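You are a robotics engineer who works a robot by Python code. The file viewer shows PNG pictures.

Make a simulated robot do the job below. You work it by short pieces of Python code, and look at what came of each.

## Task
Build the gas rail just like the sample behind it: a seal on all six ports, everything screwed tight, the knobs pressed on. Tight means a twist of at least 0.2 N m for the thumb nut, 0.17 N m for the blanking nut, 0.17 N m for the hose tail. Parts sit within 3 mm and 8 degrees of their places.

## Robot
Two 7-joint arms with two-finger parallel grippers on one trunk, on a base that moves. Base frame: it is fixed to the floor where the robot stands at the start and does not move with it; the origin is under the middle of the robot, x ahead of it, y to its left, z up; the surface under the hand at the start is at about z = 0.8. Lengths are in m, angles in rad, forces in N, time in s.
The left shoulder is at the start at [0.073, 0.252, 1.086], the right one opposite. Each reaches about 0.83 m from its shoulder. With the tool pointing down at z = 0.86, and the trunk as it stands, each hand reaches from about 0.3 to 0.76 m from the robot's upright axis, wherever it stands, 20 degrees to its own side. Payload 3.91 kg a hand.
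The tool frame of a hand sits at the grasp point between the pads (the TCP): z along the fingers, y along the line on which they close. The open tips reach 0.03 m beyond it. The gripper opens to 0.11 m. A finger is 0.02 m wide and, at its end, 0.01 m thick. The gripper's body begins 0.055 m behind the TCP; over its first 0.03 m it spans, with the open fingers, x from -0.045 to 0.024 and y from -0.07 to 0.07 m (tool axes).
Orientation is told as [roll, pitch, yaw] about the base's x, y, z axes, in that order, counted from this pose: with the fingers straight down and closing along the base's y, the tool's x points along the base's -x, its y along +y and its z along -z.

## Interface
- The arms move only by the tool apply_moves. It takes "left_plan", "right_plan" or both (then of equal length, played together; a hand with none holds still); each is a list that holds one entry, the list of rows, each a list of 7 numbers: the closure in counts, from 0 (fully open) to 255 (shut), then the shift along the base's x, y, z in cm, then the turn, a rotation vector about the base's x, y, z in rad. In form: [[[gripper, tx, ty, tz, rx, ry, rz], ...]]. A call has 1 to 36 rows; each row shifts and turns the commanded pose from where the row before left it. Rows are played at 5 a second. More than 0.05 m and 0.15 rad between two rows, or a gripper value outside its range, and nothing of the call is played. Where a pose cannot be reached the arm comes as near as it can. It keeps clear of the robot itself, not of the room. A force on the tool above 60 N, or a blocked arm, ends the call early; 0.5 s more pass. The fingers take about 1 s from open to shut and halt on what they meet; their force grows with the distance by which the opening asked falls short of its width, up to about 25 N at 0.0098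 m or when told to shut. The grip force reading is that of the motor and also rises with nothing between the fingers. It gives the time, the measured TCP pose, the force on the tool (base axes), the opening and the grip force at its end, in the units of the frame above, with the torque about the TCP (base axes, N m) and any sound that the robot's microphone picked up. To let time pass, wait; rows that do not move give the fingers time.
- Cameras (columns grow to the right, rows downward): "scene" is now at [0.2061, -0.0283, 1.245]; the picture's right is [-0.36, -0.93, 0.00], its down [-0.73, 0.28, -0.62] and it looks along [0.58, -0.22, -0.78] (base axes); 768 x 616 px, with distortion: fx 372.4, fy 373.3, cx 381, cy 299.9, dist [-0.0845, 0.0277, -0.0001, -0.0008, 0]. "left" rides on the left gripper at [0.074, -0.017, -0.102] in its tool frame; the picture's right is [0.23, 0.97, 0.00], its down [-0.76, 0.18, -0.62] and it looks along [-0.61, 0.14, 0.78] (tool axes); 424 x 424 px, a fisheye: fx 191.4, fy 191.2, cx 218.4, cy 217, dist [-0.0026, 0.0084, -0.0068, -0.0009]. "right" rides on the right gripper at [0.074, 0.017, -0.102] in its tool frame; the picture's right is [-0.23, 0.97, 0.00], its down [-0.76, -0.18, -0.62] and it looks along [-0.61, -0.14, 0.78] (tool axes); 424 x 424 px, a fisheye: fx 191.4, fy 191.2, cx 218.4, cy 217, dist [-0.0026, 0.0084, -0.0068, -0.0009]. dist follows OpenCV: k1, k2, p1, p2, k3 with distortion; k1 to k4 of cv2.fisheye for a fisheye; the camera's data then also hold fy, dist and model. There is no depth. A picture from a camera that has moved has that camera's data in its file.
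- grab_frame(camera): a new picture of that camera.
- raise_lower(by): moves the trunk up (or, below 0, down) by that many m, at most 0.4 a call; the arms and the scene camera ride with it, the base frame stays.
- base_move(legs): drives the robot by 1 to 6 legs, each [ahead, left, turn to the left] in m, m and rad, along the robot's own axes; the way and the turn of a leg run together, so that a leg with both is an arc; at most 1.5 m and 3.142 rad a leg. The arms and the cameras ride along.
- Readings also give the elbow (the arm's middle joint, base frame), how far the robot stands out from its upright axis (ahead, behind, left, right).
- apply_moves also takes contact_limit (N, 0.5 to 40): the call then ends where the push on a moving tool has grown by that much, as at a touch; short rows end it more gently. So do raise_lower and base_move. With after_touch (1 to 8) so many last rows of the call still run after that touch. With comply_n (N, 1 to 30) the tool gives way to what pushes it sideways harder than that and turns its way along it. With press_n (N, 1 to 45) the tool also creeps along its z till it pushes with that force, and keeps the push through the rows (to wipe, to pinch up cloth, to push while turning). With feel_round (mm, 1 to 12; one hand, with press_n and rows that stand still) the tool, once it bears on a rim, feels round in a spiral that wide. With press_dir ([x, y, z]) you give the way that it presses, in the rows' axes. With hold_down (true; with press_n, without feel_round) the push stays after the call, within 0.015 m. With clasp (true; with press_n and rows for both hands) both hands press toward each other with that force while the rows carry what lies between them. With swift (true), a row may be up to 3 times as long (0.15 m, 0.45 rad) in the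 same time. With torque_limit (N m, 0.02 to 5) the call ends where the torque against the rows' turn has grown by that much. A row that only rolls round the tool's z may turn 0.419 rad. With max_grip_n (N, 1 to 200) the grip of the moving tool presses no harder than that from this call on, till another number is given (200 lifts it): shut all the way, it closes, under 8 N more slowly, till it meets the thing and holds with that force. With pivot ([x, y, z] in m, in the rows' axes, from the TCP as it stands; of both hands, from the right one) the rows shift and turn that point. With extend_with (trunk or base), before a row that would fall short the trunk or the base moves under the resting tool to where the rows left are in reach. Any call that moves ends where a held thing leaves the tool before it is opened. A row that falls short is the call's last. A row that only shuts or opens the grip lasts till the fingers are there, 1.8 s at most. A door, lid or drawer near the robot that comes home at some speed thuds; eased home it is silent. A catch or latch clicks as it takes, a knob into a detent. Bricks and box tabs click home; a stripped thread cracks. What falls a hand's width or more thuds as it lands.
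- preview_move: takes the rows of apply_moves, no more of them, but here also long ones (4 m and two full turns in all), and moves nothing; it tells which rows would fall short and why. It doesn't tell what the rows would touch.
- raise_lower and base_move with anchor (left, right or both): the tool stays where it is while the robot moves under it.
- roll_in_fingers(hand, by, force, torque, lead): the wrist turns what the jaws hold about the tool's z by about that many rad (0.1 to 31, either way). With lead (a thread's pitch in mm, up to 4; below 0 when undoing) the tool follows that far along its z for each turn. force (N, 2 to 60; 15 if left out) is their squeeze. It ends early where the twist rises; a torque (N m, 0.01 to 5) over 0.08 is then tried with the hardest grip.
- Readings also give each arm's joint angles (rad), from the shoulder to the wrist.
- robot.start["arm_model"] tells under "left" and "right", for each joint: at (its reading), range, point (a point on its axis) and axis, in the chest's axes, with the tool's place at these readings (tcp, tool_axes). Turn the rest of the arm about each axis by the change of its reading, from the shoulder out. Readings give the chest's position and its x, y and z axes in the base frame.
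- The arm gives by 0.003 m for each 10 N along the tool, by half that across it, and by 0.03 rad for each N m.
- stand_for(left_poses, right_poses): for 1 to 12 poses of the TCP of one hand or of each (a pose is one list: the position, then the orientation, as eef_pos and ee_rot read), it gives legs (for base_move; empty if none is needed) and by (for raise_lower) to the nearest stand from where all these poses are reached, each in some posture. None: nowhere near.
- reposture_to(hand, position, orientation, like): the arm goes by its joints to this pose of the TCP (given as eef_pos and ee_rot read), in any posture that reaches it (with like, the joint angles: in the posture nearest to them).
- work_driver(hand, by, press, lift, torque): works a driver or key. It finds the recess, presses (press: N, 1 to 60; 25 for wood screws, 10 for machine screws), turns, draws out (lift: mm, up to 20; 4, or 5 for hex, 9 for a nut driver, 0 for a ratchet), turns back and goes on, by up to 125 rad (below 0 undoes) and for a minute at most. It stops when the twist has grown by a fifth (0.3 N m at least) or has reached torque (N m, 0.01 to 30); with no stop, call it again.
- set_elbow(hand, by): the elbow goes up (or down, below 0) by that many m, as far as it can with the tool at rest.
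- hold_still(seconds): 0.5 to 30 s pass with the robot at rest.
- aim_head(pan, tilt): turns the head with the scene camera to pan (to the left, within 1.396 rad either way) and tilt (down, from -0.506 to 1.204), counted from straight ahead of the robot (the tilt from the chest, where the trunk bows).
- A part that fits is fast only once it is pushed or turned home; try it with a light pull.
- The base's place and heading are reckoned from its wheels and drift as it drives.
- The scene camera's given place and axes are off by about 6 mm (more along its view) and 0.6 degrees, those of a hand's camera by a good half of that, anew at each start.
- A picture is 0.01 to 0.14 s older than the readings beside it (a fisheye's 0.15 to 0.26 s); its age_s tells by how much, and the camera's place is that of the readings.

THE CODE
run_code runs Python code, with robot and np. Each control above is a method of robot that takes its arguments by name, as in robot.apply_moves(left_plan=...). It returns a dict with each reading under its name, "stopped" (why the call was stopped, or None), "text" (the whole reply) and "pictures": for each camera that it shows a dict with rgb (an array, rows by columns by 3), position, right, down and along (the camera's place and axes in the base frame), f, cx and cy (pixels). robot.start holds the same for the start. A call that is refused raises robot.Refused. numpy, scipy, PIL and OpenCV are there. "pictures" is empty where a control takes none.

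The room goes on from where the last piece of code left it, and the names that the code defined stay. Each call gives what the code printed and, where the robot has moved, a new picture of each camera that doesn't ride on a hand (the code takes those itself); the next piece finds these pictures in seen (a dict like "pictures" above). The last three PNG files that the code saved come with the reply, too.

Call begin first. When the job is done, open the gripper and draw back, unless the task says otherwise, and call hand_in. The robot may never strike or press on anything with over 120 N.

Request:
begin()

```text
The code runs in /workdir/runs/start0.
clock: 0.0
left_eef_pos: [0.4959, 0.0569, 1.1658]
left_ee_rot: [0.0, 0.001, 0.003]
left_force: [0.7, 0.2, 0.0]
left_moment: [0.0, -0.03, 0.01]
left_grip_width: 0.1098
left_grip_force: 0.1
left_joint angles: [2.637, 0.271, -1.513, 1.347, -1.1, 1.862, -1.977]
left_elbow: [0.3566, 0.3095, 1.2558]
right_eef_pos: [0.464, -0.3777, 1.0011]
right_ee_rot: [0.003, -0.001, 0.0]
right_force: [0.5, 0.2, -0.3]
right_moment: [-0.03, 0.01, -0.03]
right_grip_width: 0.1102
right_grip_force: 0.0
right_joint angles: [1.833, 1.121, -0.897, 1.892, -1.552, 2.011, -2.407]
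right_elbow: [0.24, -0.5406, 1.0583]
trunk travel left (down, up): [-0.35, 0.164]
robot x, y, heading: [0.0, 0.0017, -0.002]
stands out: [0.544, 0.306, 0.38, 0.619]
chest position: [0.0569, 0.0003, 1.0964]
chest axes: [[0.8595, 0.0, -0.5112], [0.0, 1.0, 0.0], [0.5112, 0.0, 0.8595]]
head pan, tilt: [-0.363, 0.895]
at 0 s; pictures: scene
```

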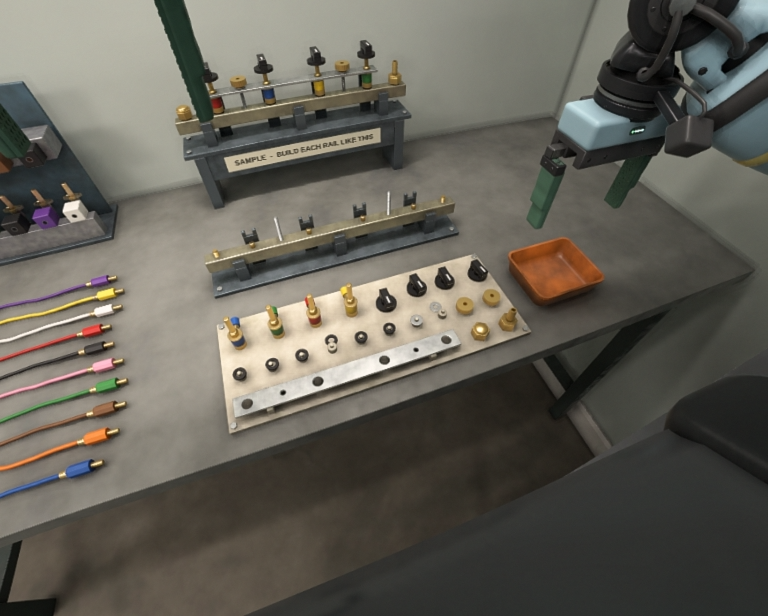

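```python
import numpy as np, cv2
from PIL import Image
print(robot.start.keys())
print({k:v for k,v in robot.start.items() if k not in('pictures','text')})
for c in ['scene','left','right']:
    r=robot.grab_frame(camera=c)
    p=r['pictures'][c]
    print(c,{k:v for k,v in p.items() if k!='rgb'})
    im=Image.fromarray(p['rgb'])
    im.resize((im.width*2,im.height*2),Image.LANCZOS).save(f'{c}.png')
```

```text
dict_keys(['stopped', 'text', 'clock', 'left_eef_pos', 'left_ee_rot', 'left_force', 'left_moment', 'left_grip_width', 'left_grip_force', 'left_joint angles', 'left_elbow', 'right_eef_pos', 'right_ee_rot', 'right_force', 'right_moment', 'right_grip_width', 'right_grip_force', 'right_joint angles', 'right_elbow', 'trunk travel left (down, up)', 'robot x, y, heading', 'stands out', 'chest position', 'chest axes', 'head pan, tilt', 'pictures', 'arm_model'])
{'stopped': None, 'clock': 0.0, 'left_eef_pos': [0.4959, 0.0569, 1.1658], 'left_ee_rot': [0.0, 0.001, 0.003], 'left_force': [0.7, 0.2, 0.0], 'left_moment': [0.0, -0.03, 0.01], 'left_grip_width': 0.1098, 'left_grip_force': 0.1, 'left_joint angles': [2.637, 0.271, -1.513, 1.347, -1.1, 1.862, -1.977], 'left_elbow': [0.3566, 0.3095, 1.2558], 'right_eef_pos': [0.464, -0.3777, 1.0011], 'right_ee_rot': [0.003, -0.001, 0.0], 'right_force': [0.5, 0.2, -0.3], 'right_moment': [-0.03, 0.01, -0.03], 'right_grip_width': 0.1102, 'right_grip_force': 0.0, 'right_joint angles': [1.833, 1.121, -0.897, 1.892, -1.552, 2.011, -2.407], 'right_elbow': [0.24, -0.5406, 1.0583], 'trunk travel left (down, up)': [-0.35, 0.164], 'robot x, y, heading': [0.0, 0.0017, -0.002], 'stands out': [0.544, 0.306, 0.38, 0.619], 'chest position': [0.0569, 0.0003, 1.0964], 'chest axes': [[0.8595, 0.0, -0.5112], [0.0, 1.0, 0.0], [0.5112, 0.0, 0.8595]], 'head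 pan, tilt': [-0.363, 0.895], 'arm_model': {'left': {'at': [2.63807, 0.27122, -1.5132, 1.34792, -1.09991, 1.86244, -1.97781], 'range': [[-1.15192, 2.96706], [-0.40143, 2.56563], [-2.56563, 2.56563], [0.03491, 2.51327], [-2.86234, 2.86234], [-2.00713, 2.00713], [-3.00197, 3.00197]], 'point': [[0.02, 0.182, 0.0], [0.02, 0.252, 0.0], [0.0664, 0.2788, 0.0842], [0.1771, 0.3123, 0.2887], [0.2078, 0.2402, 0.3551], [0.2453, 0.0566, 0.4475], [0.2735, 0.0565, 0.4002]], 'axis': [[0.0, -1.0, 0.0], [-0.8759, 0.0, 0.4826], [-0.4649, -0.268, -0.8438], [0.8818, -0.0555, -0.4683], [-0.1795, 0.8788, -0.4422], [0.7887, 0.3972, 0.4693], [-0.5116, 0.0007, 0.8592]], 'slides': [False, False, False, False, False, False, False], 'tcp': [0.3425, 0.0565, 0.2842], 'tool_axes': [[-0.8592, -0.0015, -0.5116], [-0.0009, 1.0, -0.0013], [0.5116, -0.0007, -0.8592]]}, 'right': {'at': [1.83225, 1.12137, -0.8971, 1.89229, -1.55195, 2.00992, -2.40681], 'range': [[-1.15192, 2.96706], [-0.40143, 2.56563], [-2.56563, 2.56563], [0.03491, 2.51327], [-2.86234, 2.86234], [-2.00713, 2.00713], [-3.00197, 3.00197]], 'point': [[0.02, -0.182, 0.0], [0.02, -0.252, 0.0], [0.0619, -0.3419, 0.0112], [0.1753, -0.5416, 0.0609], [0.2275, -0.5043, 0.1412], [0.3026, -0.3776, 0.2893], [0.3307, -0.3776, 0.2421]], 'axis': [[0.0, -1.0, 0.0], [0.2584, 0.0, -0.966], [0.4197, -0.9007, 0.1123], [-0.7448, -0.2711, 0.6098], [0.3596, 0.6067, 0.7089], [-0.5761, 0.742, -0.3428], [0.5115, 0.0001, -0.8593]], 'slides': [False, False, False, False, False, False, False], 'tcp': [0.3998, -0.3776, 0.1261], 'tool_axes': [[-0.8593, 0.0002, -0.5115], [0.0001, 1.0, 0.0001], [0.5115, 0.0001, -0.8593]]}}}
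scene {'position': array([ 0.2061, -0.0283,  1.245 ]), 'right': array([-0.3559, -0.9345,  0.    ]), 'down': array([-0.7296,  0.2779, -0.6249]), 'along': array([ 0.5839, -0.2224, -0.7807]), 'f': 372.4, 'cx': 381.0, 'cy': 299.9, 'fy': 373.3, 'dist': array([-0.0845,  0.0277, -0.0001, -0.0008,  0.    ]), 'model': 'radial', 'age_s': 0.131}
left {'position': array([0.422 , 0.0382, 1.2664]), 'right': array([-0.2282,  0.9736, -0.0014]), 'down': array([0.7615, 0.1793, 0.6229]), 'along': array([ 0.6067,  0.1411, -0.7824]), 'f': 191.4, 'cx': 218.4, 'cy': 217.0, 'fy': 191.2, 'dist': array([-0.0026,  0.0084, -0.0068, -0.0009]), 'model': 'fisheye', 'age_s': 0.193}
right {'position': array([ 0.3897, -0.3606,  1.1027]), 'right': array([ 2.275e-01,  9.738e-01, -1.000e-04]), 'down': array([ 0.7614, -0.1779,  0.6234]), 'along': array([ 0.607 , -0.1418, -0.7819]), 'f': 191.4, 'cx': 218.4, 'cy': 217.0, 'fy': 191.2, 'dist': array([-0.0026,  0.0084, -0.0068, -0.0009]), 'model': 'fisheye', 'age_s': 0.209}
at 0 s; pictures: scene.png, left.png, right.png
```

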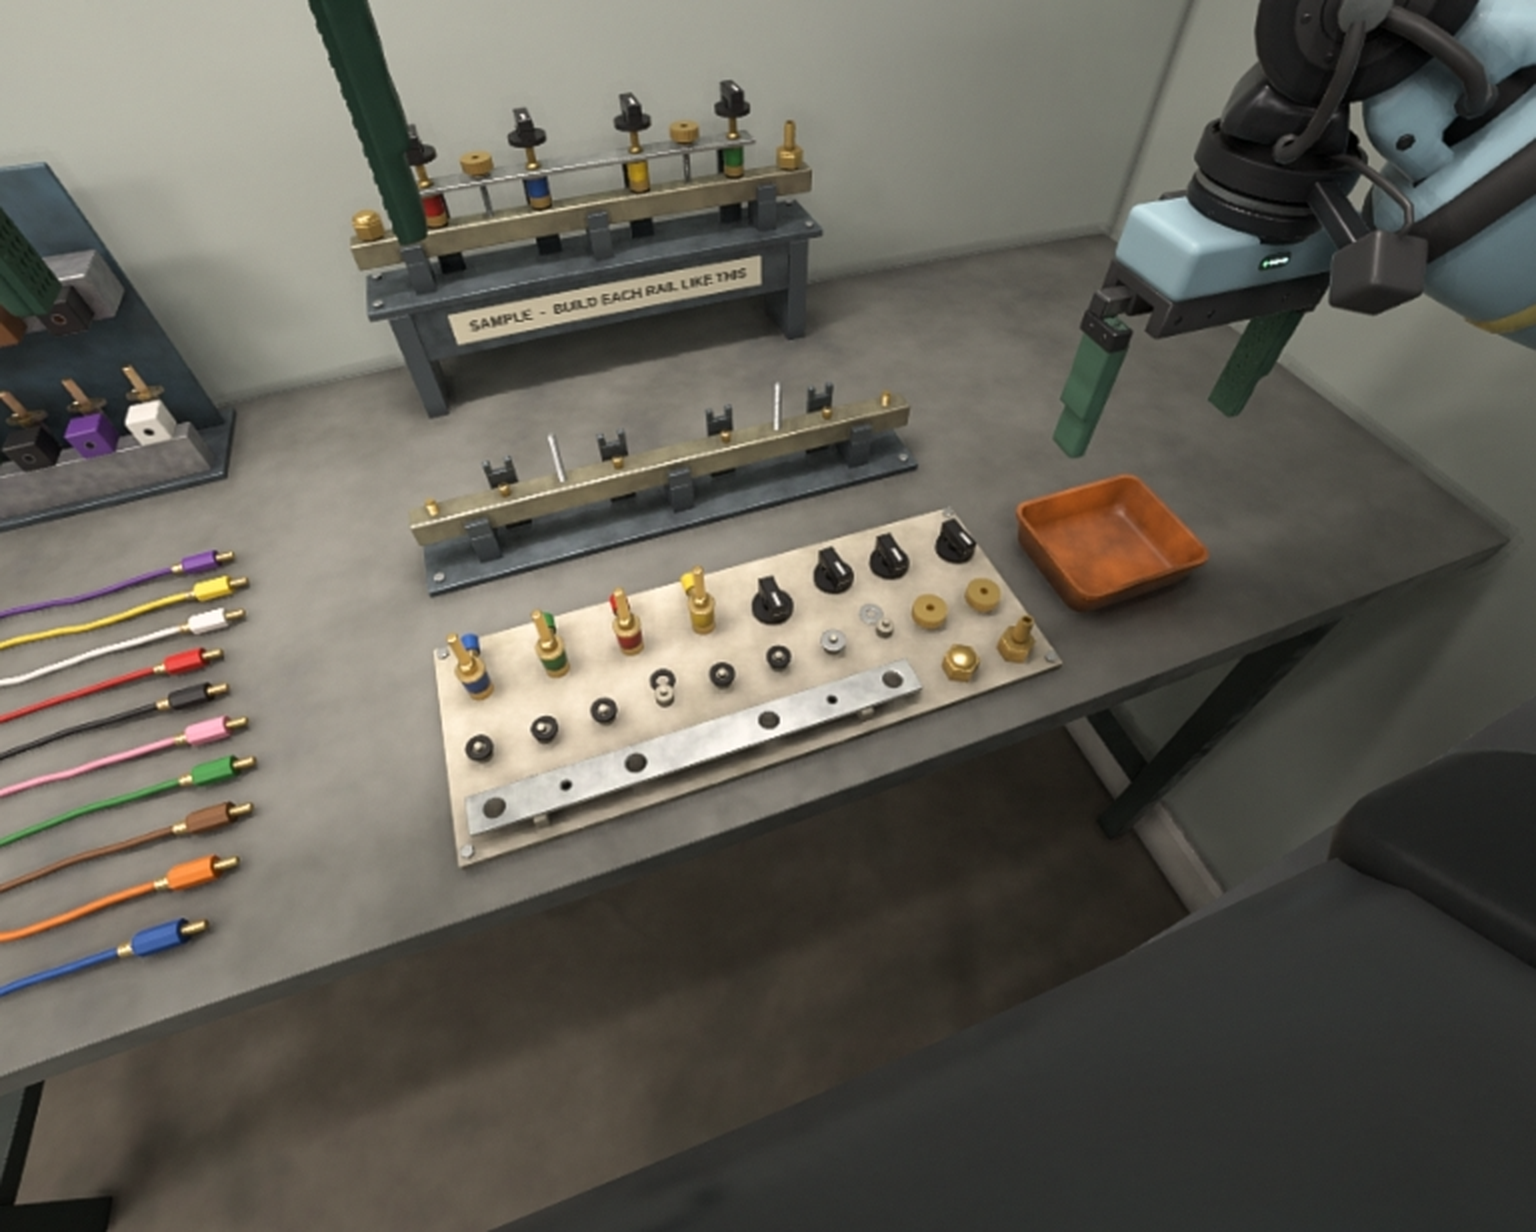

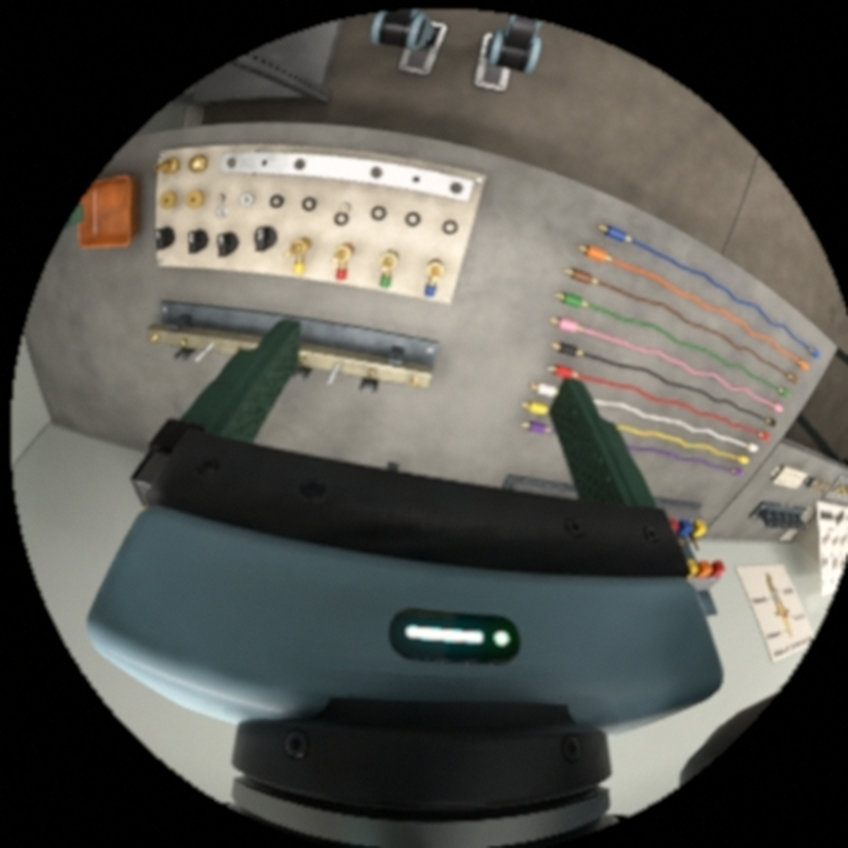

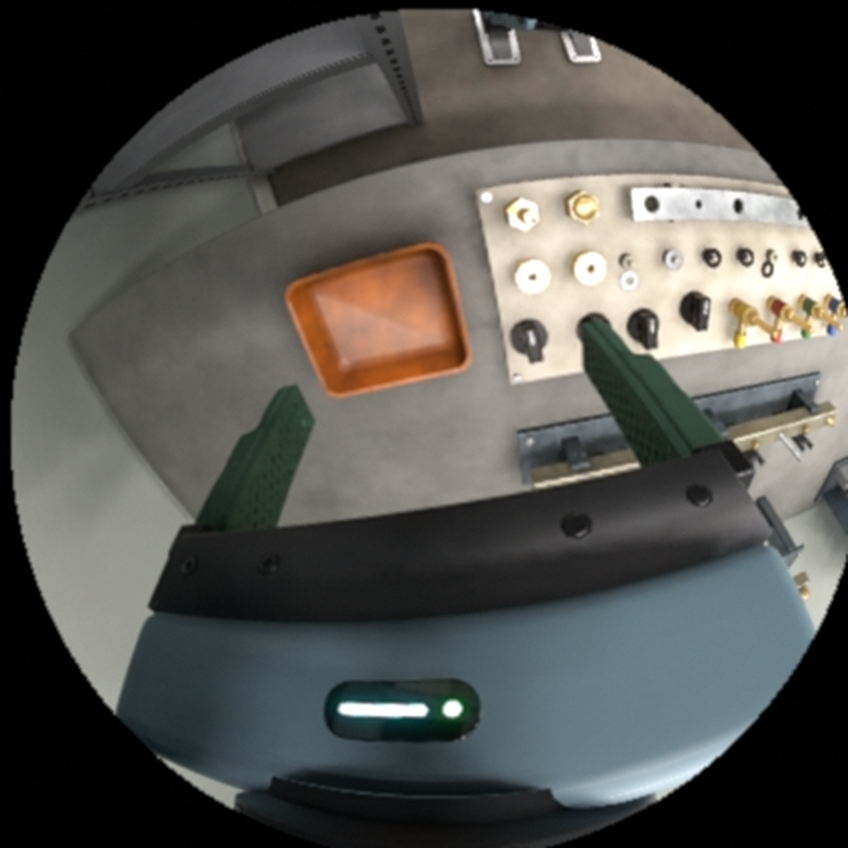

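```python
from scipy.spatial.transform import Rotation as Rot
def ray(p,u,v):
    K=np.array([[p['f'],0,p['cx']],[0,p['fy'],p['cy']],[0,0,1.]])
    pt=np.array([[[u,v]]],float)
    if p['model']=='fisheye':
        xd=(u-p['cx'])/p['f']; yd=(v-p['cy'])/p['fy']; rd=np.hypot(xd,yd); k=p['dist']; th=rd
        for _ in range(20):
            th=rd/(1+k[0]*th**2+k[1]*th**4+k[2]*th**6+k[3]*th**8)
        s=np.sin(th)/max(rd,1e-9)
        c=np.array([xd*s,yd*s,np.cos(th)])
    else:
        n=cv2.undistortPoints(pt,K,np.array(p['dist']))[0,0]; c=np.array([n[0],n[1],1.])
    d=c[0]*np.array(p['right'])+c[1]*np.array(p['down'])+c[2]*np.array(p['along'])
    return np.array(p['position']),d/np.linalg.norm(d)
def onz(p,u,v,z):
    o,d=ray(p,u,v); return o+d*(z-o[2])/d[2]
def proj(p,X):
    X=np.atleast_2d(X)-np.array(p['position'])
    c=np.stack([X@p['right'],X@p['down'],X@p['along']],1); k=p['dist']
    if p['model']=='fisheye':
        r=np.hypot(c[:,0],c[:,1]); th=np.arctan2(r,c[:,2])
        td=th*(1+k[0]*th**2+k[1]*th**4+k[2]*th**6+k[3]*th**8)
        x=c[:,0]/np.maximum(r,1e-12)*td; y=c[:,1]/np.maximum(r,1e-12)*td
    else:
        x0=c[:,0]/c[:,2]; y0=c[:,1]/c[:,2]; r2=x0**2+y0**2
        s=1+k[0]*r2+k[1]*r2**2+k[4]*r2**3
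        x=x0*s+2*k[2]*x0*y0+k[3]*(r2+2*x0**2); y=y0*s+k[2]*(r2+2*y0**2)+2*k[3]*x0*y0
    return np.stack([x*p['f']+p['cx'],y*p['fy']+p['cy']],1)
def tri(obs):
    A=np.zeros((3,3));b=np.zeros(3);L=[]
    for p,u,v in obs:
        o,d=ray(p,u,v);M=np.eye(3)-np.outer(d,d);A+=M;b+=M@o;L.append((M,o))
    X=np.linalg.solve(A,b)
    return X,[round(float(np.linalg.norm(M@(X-o)))*1000,2) for M,o in L]
def crop(p,box,s,name,grid=True):
    u0,v0,u1,v1=box
    im=p['rgb'][v0:v1,u0:u1]
    im=cv2.resize(im,None,fx=s,fy=s,interpolation=cv2.INTER_CUBIC)
    if grid:
        st=10 if s>=5 else 20
        for u in range((u0//st+1)*st,u1,st):
            x=int((u-u0+.5)*s); cv2.line(im,(x,0),(x,8),(255,255,0),1); cv2.putText(im,str(u),(x-12,20),0,.35,(255,255,0),1)
        for v in range((v0//st+1)*st,v1,st):
            y=int((v-v0+.5)*s); cv2.line(im,(0,y),(8,y),(255,255,0),1); cv2.putText(im,str(v),(10,y+4),0,.35,(255,255,0),1)
    Image.fromarray(im).save(name)
    return im
def grab(c): return robot.grab_frame(camera=c)['pictures'][c]
S0=grab('scene')
crop(S0,(165,30,425,170),6,'a.png')
crop(S0,(200,180,470,305),6,'b.png')
crop(S0,(205,245,540,440),5,'c.png')
for n,(u,v) in dict(bl=(231,433),br=(530,331),tl=(217,324),tr=(476,255),railL=(215,297),railR=(458,233),sampL=(218,207),sampR=(397,168)).items():
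    print(n,onz(S0,u,v,0.8).round(3))
```

```text
bl [0.411 0.088 0.8  ]
br [ 0.408 -0.337  0.8  ]
tl [0.583 0.087 0.8  ]
tr [ 0.573 -0.341  0.8  ]
railL [0.637 0.085 0.8  ]
railR [ 0.633 -0.339  0.8  ]
sampL [0.87 0.06 0.8 ]
sampR [ 0.868 -0.317  0.8  ]
at 0 s; pictures: a.png, b.png, c.png
```

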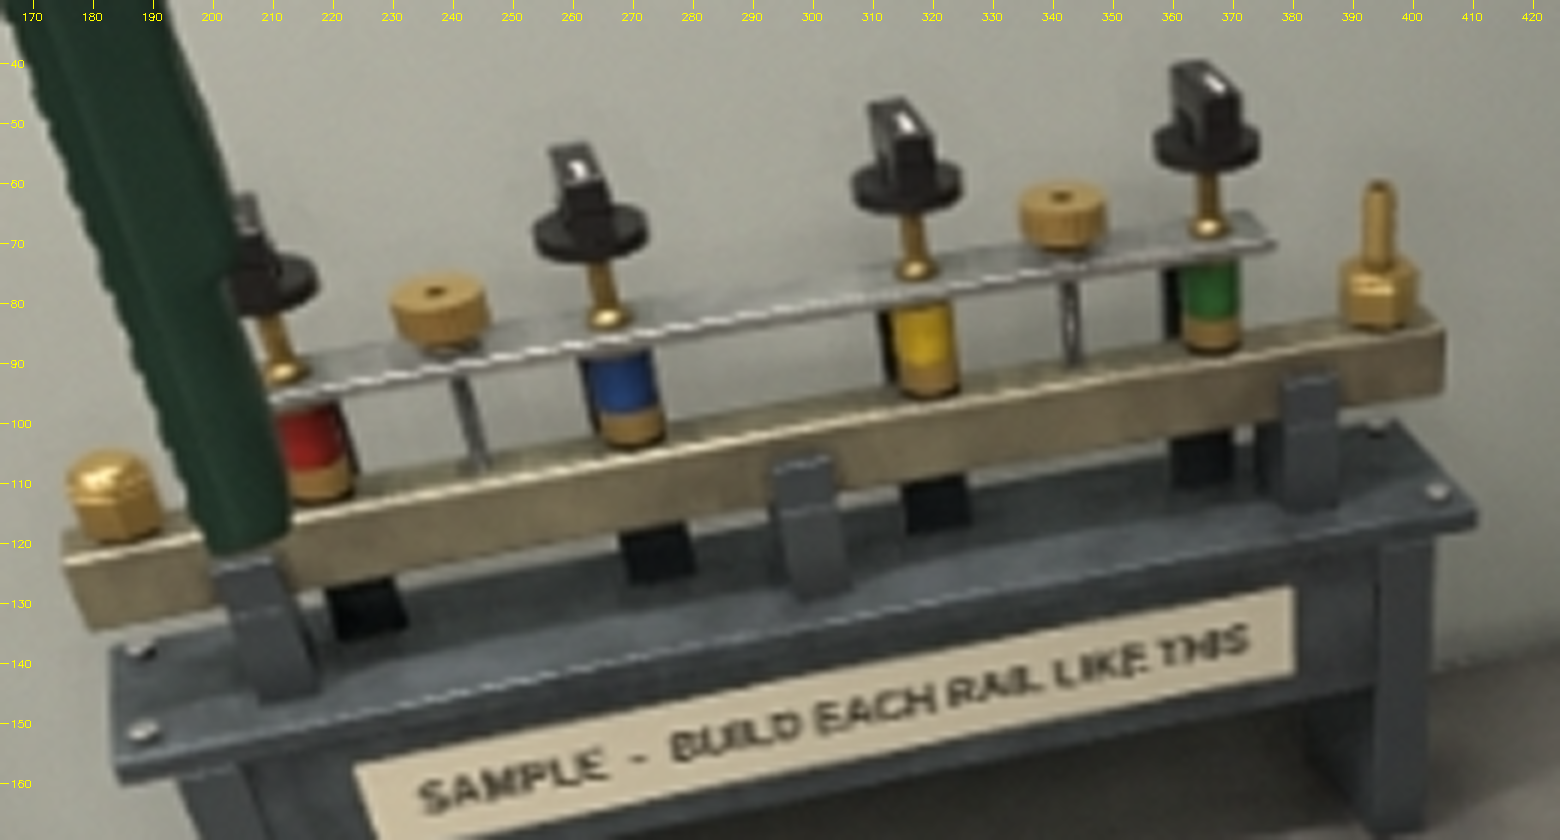

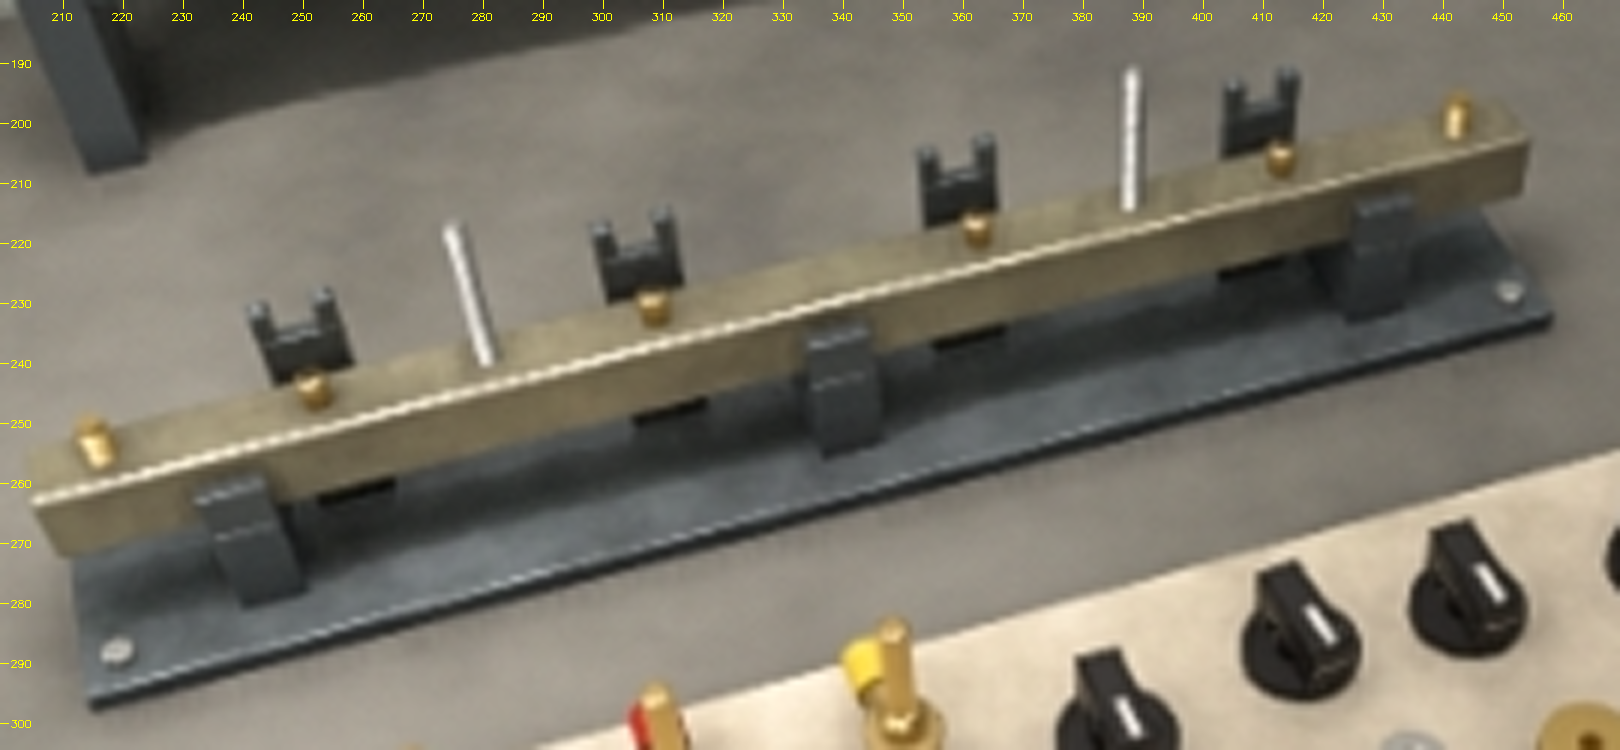

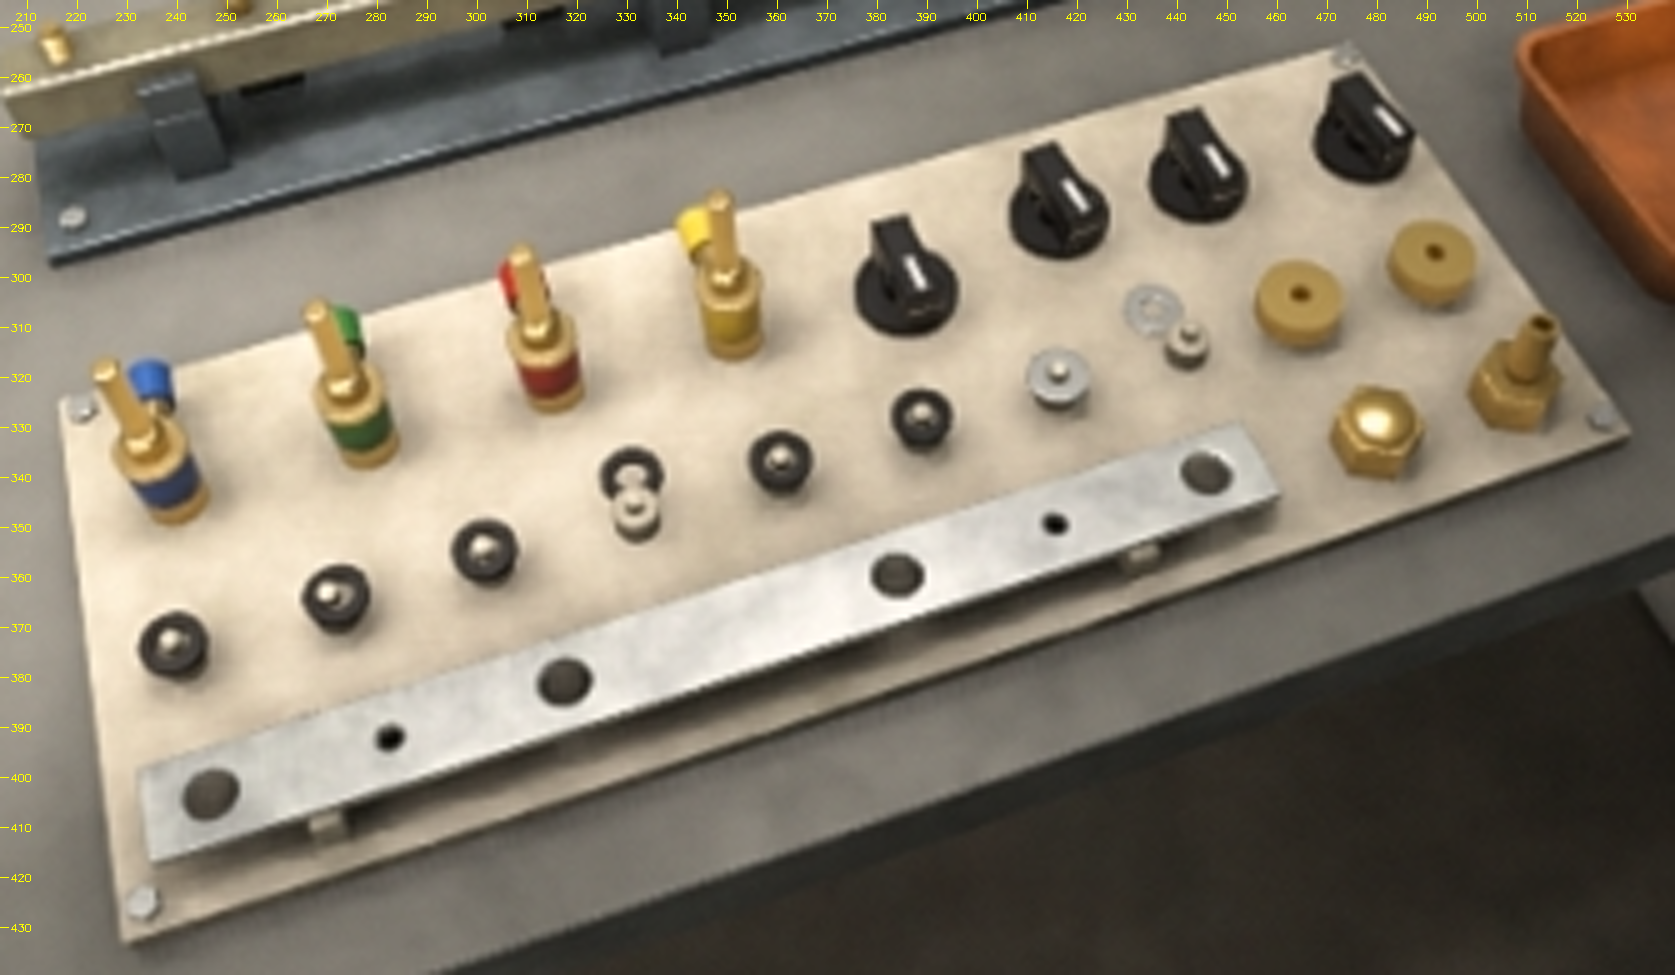

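```python
R0=np.diag([-1.,1,-1])
def Rof(rpy): return Rot.from_euler('xyz',rpy).as_matrix()@R0
def rpyof(R): return Rot.from_matrix(R@R0).as_euler('xyz')
ST=dict(robot.start); GR={'left':0,'right':0}
def upd(r):
    global ST
    for k,v in r.items():
        if k not in('pictures',): ST[k]=v
    return r
def pos(h): return np.array(ST[h+'_eef_pos'])
def ori(h): return Rof(ST[h+'_ee_rot'])
def rows_to(h,p=None,rpy=None,g=None,step=0.03,rstep=0.12,n=None,R=None,p0=None,Rs=None):
    p0=pos(h) if p0 is None else p0
    Rs=ori(h) if Rs is None else Rs
    d=np.zeros(3) if p is None else np.array(p)-p0
    if rpy is not None: R=Rof(rpy)
    rv=np.zeros(3) if R is None else Rot.from_matrix(R@Rs.T).as_rotvec()
    if n is None: n=max(1,int(np.ceil(np.linalg.norm(d)/step)),int(np.ceil(np.linalg.norm(rv)/rstep)))
    g=GR[h] if g is None else g
    return [[float(g)]+list(map(float,d*100/n))+list(map(float,rv/n)) for _ in range(n)]
def short(h,r=None):
    s=f"{h} p={np.round(pos(h),4).tolist()} rpy={ST[h+'_ee_rot']} F={ST[h+'_force']} M={ST[h+'_moment']} w={ST[h+'_grip_width']} gf={ST[h+'_grip_force']}"
    if r is not None and r.get('stopped'): s+=f" STOP:{r['stopped']}"
    return s
KNOWN=('clock','left_','right_','trunk travel','robot x','stands out','chest','head pan')
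def extra(r): return ' | '.join(l for l in r['text'].split('\n') if l.strip() and not l.startswith(KNOWN))
def play(h,rows,quiet=False,**kw):
    r=upd(robot.apply_moves(**{h+'_plan':[rows]},**kw)); GR[h]=rows[-1][0]
    if not quiet or r.get('stopped'): print(short(h,r),'::',extra(r))
    return r
def go(h,p=None,rpy=None,g=None,step=0.03,rstep=0.12,n=None,R=None,quiet=False,**kw):
    rows=rows_to(h,p,rpy,g,step,rstep,n,R)
    while len(rows)>36:
        play(h,rows[:36],True,**kw); rows=rows[36:]
    return play(h,rows,quiet,**kw)
def prev(h,p,rpy):
    r=robot.preview_move(**{h+'_plan':[rows_to(h,p,rpy,step=0.05,rstep=0.15)]}); return r['text']
for h in('right','left'):
  for p in [(0.66,0.06,0.9),(0.66,-0.12,0.9),(0.66,-0.32,0.9),(0.44,0.06,0.85),(0.44,-0.32,0.85),(0.66,-0.32,1.0)]:
    print(h,p,prev(h,p,(0,0,0)))
```

```text
right (0.66, 0.06, 0.9) right hand would fall short: row 10 (row 10: the arm is stretched; short by 0.036 m and 0.0 rad; no clear posture reaches the last pose from here; it does with the base 0.1 m ahead and 0.0 to the left; it does with the tool turned by [0.367, -0.367, 0.0] rad about the base axes; with extend_with the robot looks for a place from which the rows are in reach)
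right (0.66, -0.12, 0.9) every row is in reach
right (0.66, -0.32, 0.9) every row is in reach
right (0.44, 0.06, 0.85) every row is in reach
right (0.44, -0.32, 0.85) every row is in reach
right (0.66, -0.32, 1.0) every row is in reach
left (0.66, 0.06, 0.9) every row is in reach
left (0.66, -0.12, 0.9) left hand would fall short: row 6, 7, 8 (row 6: the arm would meet the robot's body; short by 0.032 m and 0.0 rad; no clear posture reaches the last pose from here; it does with the base 0.071 m ahead and -0.071 to the left; with extend_with the robot looks for a place from which the rows are in reach)
left (0.66, -0.32, 0.9) left hand would fall short: row 4, 5, 6, 7, 8, 9, 10 (row 4: the arm would meet the robot's body; short by 0.024 m and 0.0 rad; no clear posture reaches the last pose from here; it does with the base 0.212 m ahead and -0.212 to the left; with extend_with the robot looks for a place from which the rows are in reach)
left (0.44, 0.06, 0.85) every row is in reach
left (0.44, -0.32, 0.85) left hand would fall short: row 5, 6, 7, 8, 9, 10 (row 5: the arm would meet the robot's body; short by 0.006 m and 0.0 rad; no clear posture reaches the last pose from here; it does with the base 0.0 m ahead and -0.2 to the left; with extend_with the robot looks for a place from which the rows are in reach)
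left (0.66, -0.32, 1.0) left hand would fall short: row 4, 5, 6, 7, 8, 9 (row 4: the arm would meet the robot's body; short by 0.051 m and 0.0 rad; no clear posture reaches the last pose from here; it does with the base 0.212 m ahead and -0.212 to the left; with extend_with the robot looks for a place from which the rows are in reach)
at 0 s; pictures: scene
```

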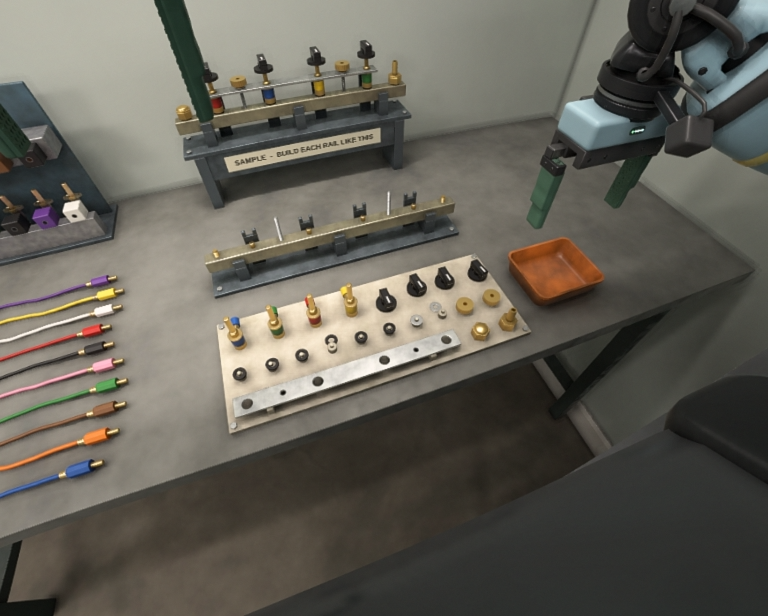

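```python
P=[[0.67,0.07,0.88,0,0,0],[0.67,0.07,1.0,0,0,0],[0.67,-0.32,0.88,0,0,0],[0.67,-0.32,1.0,0,0,0],[0.43,0.06,0.84,0,0,0],[0.43,-0.32,0.84,0,0,0],[0.43,-0.12,0.84,0,0,1.57],[0.67,-0.12,0.92,0,0,1.57],[0.67,-0.12,1.0,0,0,1.57]]
print(robot.stand_for(right_poses=P))
P=[[0.70,0.09,0.88,0,0,0],[0.70,0.09,1.02,0,0,0],[0.70,-0.34,0.88,0,0,0],[0.70,-0.34,1.02,0,0,0],[0.43,0.06,0.84,0,0,0],[0.43,-0.32,0.84,0,0,0],[0.43,-0.12,0.84,0,0,1.57],[0.67,-0.12,0.92,0,0,1.57],[0.67,-0.12,1.0,0,0,1.57]]
print(robot.stand_for(right_poses=P))
print(prev('left',(0.40,0.36,1.1),(0,0,0)))
print(prev('left',(0.45,0.40,1.15),(0,0,0)))
print(onz(S0,0,540,0.8),onz(S0,750,270,0.8),onz(S0,400,385,0.8),onz(S0,115,237,0.8),onz(S0,555,115,0.8))
```

```text
{'stopped': None, 'text': 'legs: [[0.075, 0.0, 0.0], [0.0, 0.0, 0.524]]\nby: 0.1', 'legs': [[0.075, 0.0, 0.0], [0.0, 0.0, 0.524]], 'by': 0.1, 'pictures': {}}
{'stopped': None, 'text': 'legs: [[0.075, 0.0, 0.0], [0.0, 0.0, 0.524]]\nby: 0.1', 'legs': [[0.075, 0.0, 0.0], [0.0, 0.0, 0.524]], 'by': 0.1, 'pictures': {}}
every row is in reach
every row is in reach
[0.37944381 0.33470434 0.8       ] [ 0.37122334 -0.78306777  0.8       ] [ 0.39806581 -0.12786149  0.8       ] [0.8531366  0.25196398 0.8       ] [ 0.96709565 -0.82065543  0.8       ]
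at 0 s; pictures: scene
```

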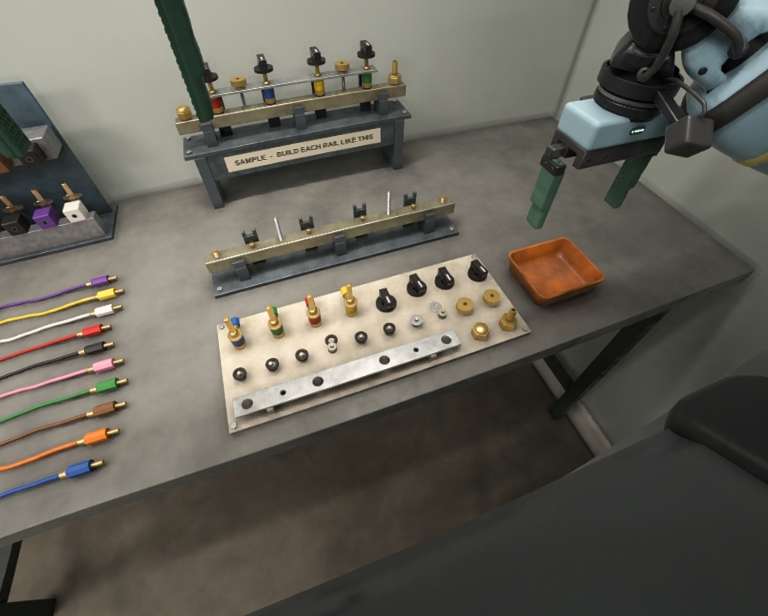

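```python
go('left',(0.42,0.32,1.13),(0,0,0))
go('right',(0.464,-0.3777,1.05),(0,0,0))
r=upd(robot.base_move(legs=[[0.06,0.12,0]])); print(r['text'])
for p in [(0.68,0.08,0.88),(0.68,0.08,1.02),(0.68,-0.33,0.88),(0.68,-0.33,1.02),(0.44,0.06,0.84),(0.44,-0.32,0.84),(0.44,-0.12,0.84)]:
    print(p,prev('right',p,(0,0,0)))
    print(p,'yaw90',prev('right',p,(0,0,1.57)))
    print(p,'yaw-90',prev('right',p,(0,0,-1.57)))
```

```text
left p=[0.4214, 0.3208, 1.1297] rpy=[-0.001, -0.001, 0.001] F=[0.0, 0.4, -1.0] M=[0.0, 0.02, 0.01] w=0.1098 gf=0.1 :: left joints allow a turn about the tool's z of: [0.698, -5.236]
right p=[0.4627, -0.3783, 1.0496] rpy=[0.003, -0.001, 0.0] F=[0.0, -0.1, 0.1] M=[0.02, 0.0, -0.03] w=0.1102 gf=0.0 :: right joints allow a turn about the tool's z of: [5.411, -0.524]
clock: 6.1
left_eef_pos: [0.4262, 0.3306, 1.13]
left_ee_rot: [0.0, 0.001, 0.003]
left_force: [0.2, 0.0, -0.2]
left_moment: [-0.01, -0.03, -0.01]
left_grip_width: 0.1098
left_grip_force: 0.1
left_joint angles: [2.632, 1.056, -1.478, 1.888, -1.124, 1.993, -2.197]
left_elbow: [0.2438, 0.5384, 1.1822]
right_eef_pos: [0.4677, -0.3676, 1.0497]
right_ee_rot: [0.003, -0.001, 0.0]
right_force: [0.5, -0.3, -0.3]
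right_moment: [-0.02, 0.0, -0.03]
right_grip_width: 0.1102
right_grip_force: 0.1
right_joint angles: [2.15, 1.133, -1.145, 1.834, -1.422, 2.012, -2.403]
right_elbow: [0.2432, -0.5309, 1.1008]
trunk travel left (down, up): [-0.349, 0.166]
robot x, y, heading: [0.0048, 0.008, 0.0]
stands out: [0.515, 0.307, 0.597, 0.616]
chest position: [0.0622, 0.0114, 1.0946]
chest axes: [[0.8588, -0.0001, -0.5123], [0.0002, 1.0, 0.0], [0.5123, -0.0001, 0.8588]]
head pan, tilt: [-0.363, 0.895]
stops so far: 1
stopped in leg 1: the robot was blocked (the scanner: something stands in an arm's way); the commanded pose is now the measured one
(0.68, 0.08, 0.88) right hand would fall short: row 10, 11 (row 10: the arm is stretched; short by 0.01 m and 0.0 rad; no clear posture reaches the last pose from here; it does with the base 0.1 m ahead and 0.0 to the left; it does with the tool turned by [0.367, -0.367, 0.0] rad about the base axes; with extend_with the robot looks for a place from which the rows are in reach)
(0.68, 0.08, 0.88) yaw90 right hand would fall short: row 7, 8, 9, 10, 11 (row 7: joint 7 at its end (1 is at the shoulder); short by 0.048 m and 0.14 rad; no clear posture reaches the last pose from here; it does with the base 0.1 m ahead and 0.0 to the left; it does with the tool turned by [0.367, -0.367, 0.0] rad about the base axes; with extend_with the robot looks for a place from which the rows are in reach)
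(0.68, 0.08, 0.88) yaw-90 right hand would fall short: row 10, 11 (row 10: the arm is stretched; short by 0.01 m and 0.035 rad; no clear posture reaches the last pose from here; it does with the base 0.1 m ahead and 0.0 to the left; it does with the tool turned by [0.367, -0.367, 0.0] rad about the base axes; with extend_with the robot looks for a place from which the rows are in reach)
(0.68, 0.08, 1.02) right hand would fall short: row 9, 10 (row 9: the arm is stretched; short by 0.025 m and 0.0 rad; no clear posture reaches the last pose from here; it does with the base 0.2 m ahead and 0.0 to the left; with extend_with the robot looks for a place from which the rows are in reach)
(0.68, 0.08, 1.02) yaw90 right hand would fall short: row 6, 7, 8, 9, 10, 11 (row 6: joint 7 at its end (1 is at the shoulder); short by 0.007 m and 0.017 rad; no clear posture reaches the last pose from here; it does with the base 0.2 m ahead and 0.0 to the left; with extend_with the robot looks for a place from which the rows are in reach)
(0.68, 0.08, 1.02) yaw-90 right hand would fall short: row 10, 11 (row 10: the arm would meet the robot's body; short by 0.029 m and 0.087 rad; no clear posture reaches the last pose from here; it does with the base 0.2 m ahead and 0.0 to the left; with extend_with the robot looks for a place from which the rows are in reach)
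(0.68, -0.33, 0.88) every row is in reach
(0.68, -0.33, 0.88) yaw90 right hand would fall short: row 4, 5, 6, 7, 8, 9, 10, 11 (row 4: joint 7 at its end (1 is at the shoulder); short by 0.011 m and 0.07 rad; another posture of the arm reaches the last pose; with extend_with the robot looks for a place from which the rows are in reach)
(0.68, -0.33, 0.88) yaw-90 every row is in reach
(0.68, -0.33, 1.02) every row is in reach
(0.68, -0.33, 1.02) yaw90 right hand would fall short: row 4, 5, 6, 7, 8, 9, 10, 11 (row 4: joint 6, 7 at its end (1 is at the shoulder); short by 0.009 m and 0.07 rad; another posture of the arm reaches the last pose; with extend_with the robot looks for a place from which the rows are in reach)
(0.68, -0.33, 1.02) yaw-90 every row is in reach
(0.44, 0.06, 0.84) every row is in reach
(0.44, 0.06, 0.84) yaw90 right hand would fall short: row 11 (row 11: joint 7 at its end (1 is at the shoulder); short by 0.04 m and 0.14 rad; another posture of the arm reaches the last pose; with extend_with the robot looks for a place from which the rows are in reach)
(0.44, 0.06, 0.84) yaw-90 every row is in reach
(0.44, -0.32, 0.84) every row is in reach
(0.44, -0.32, 0.84) yaw90 right hand would fall short: row 5, 6, 7, 8, 9, 10, 11 (row 5: joint 7 at its end (1 is at the shoulder); short by 0.005 m and 0.035 rad; another posture of the arm reaches the last pose; with extend_with the robot looks for a place from which the rows are in reach)
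(0.44, -0.32, 0.84) yaw-90 every row is in reach
(0.44, -0.12, 0.84) every row is in reach
(0.44, -0.12, 0.84) yaw90 right hand would fall short: row 8, 9, 10, 11 (row 8: joint 7 at its end (1 is at the shoulder); short by 0.005 m and 0.035 rad; another posture of the arm reaches the last pose; with extend_with the robot looks for a place from which the rows are in reach)
(0.44, -0.12, 0.84) yaw-90 every row is in reach
at 6 s; pictures: scene
```

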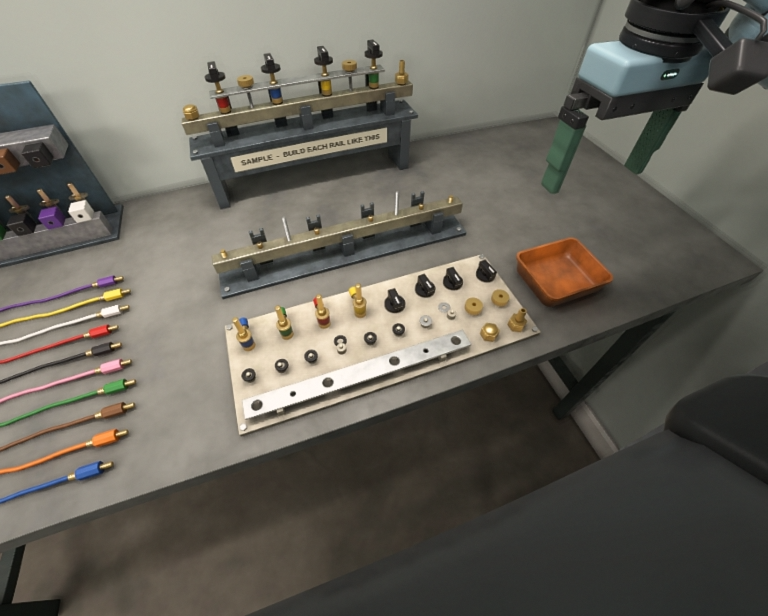

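```python
for i,(pan,tilt) in enumerate([(1.2,0.3),(0.5,0.3),(-1.2,0.3)]):
    r=upd(robot.aim_head(pan=pan,tilt=tilt))
    Image.fromarray(grab('scene')['rgb']).save(f'h{i}.png')
r=upd(robot.aim_head(pan=-0.3,tilt=0.85))
```

```text
at 13 s; pictures: scene, h0.png, h1.png, h2.png
```

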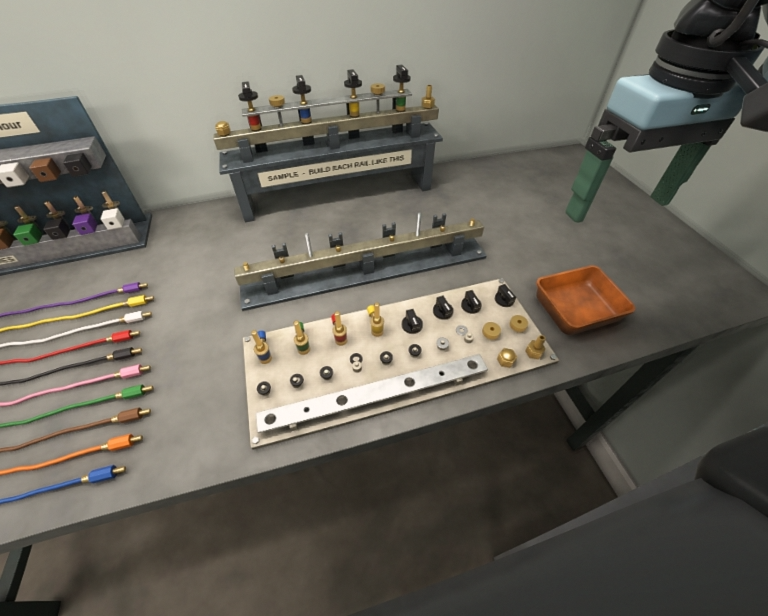

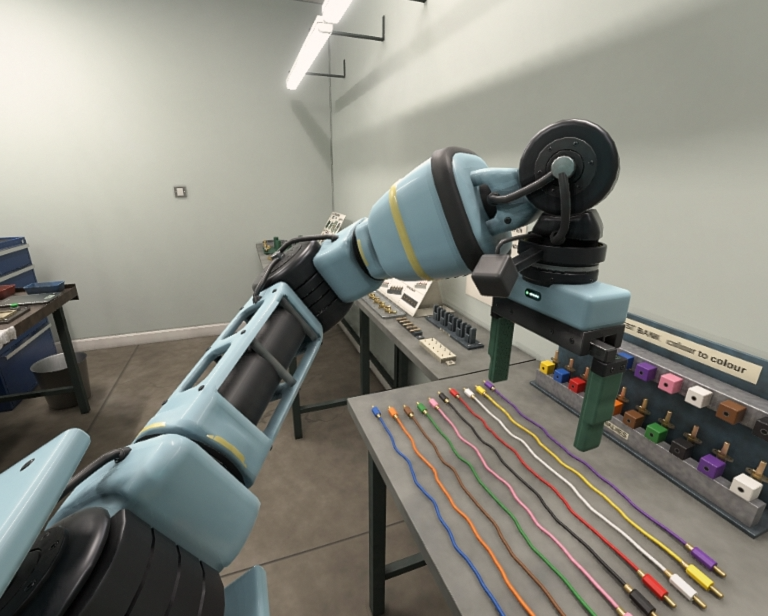

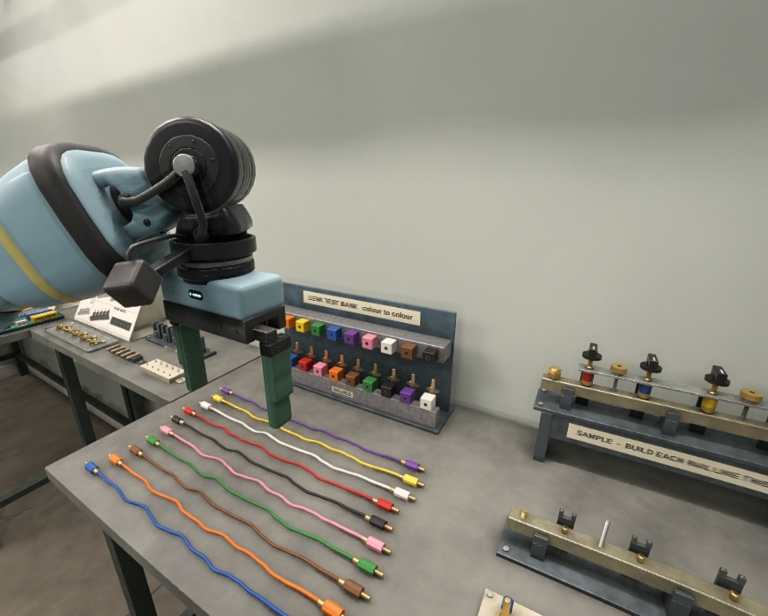

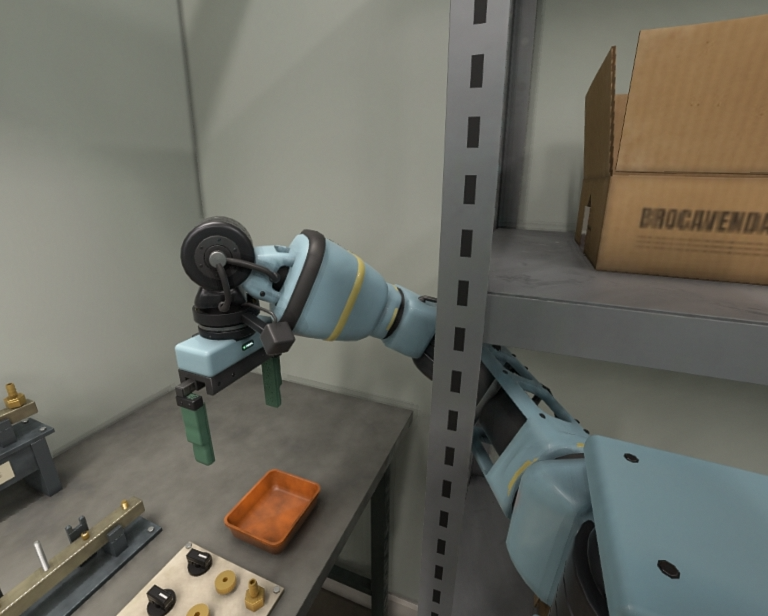

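```python
H={}
for i,(pan,tilt) in enumerate([(-1.39,0.3),(-1.39,0.9),(-1.0,-0.3)]):
    r=upd(robot.aim_head(pan=pan,tilt=tilt))
    H[i]=grab('scene'); print({k:v for k,v in H[i].items() if k in('position','along')})
    if i<2: Image.fromarray(H[i]['rgb']).save(f'h{i}.png')
Rr=grab('right'); crop(Rr,(0,0,424,424),2,'a.png')
print(Rr['position'])
```

```text
{'position': array([ 0.156 , -0.086 ,  1.2986]), 'along': array([ 0.1729, -0.9398, -0.2946])}
{'position': array([ 0.1524, -0.0664,  1.2433]), 'along': array([ 0.1122, -0.61  , -0.7844])}
{'position': array([ 0.1836, -0.0595,  1.3551]), 'along': array([ 0.5167, -0.8037,  0.2951])}
[ 0.394  -0.3493  1.1513]
at 18 s; pictures: scene, h0.png, h1.png, a.png
```

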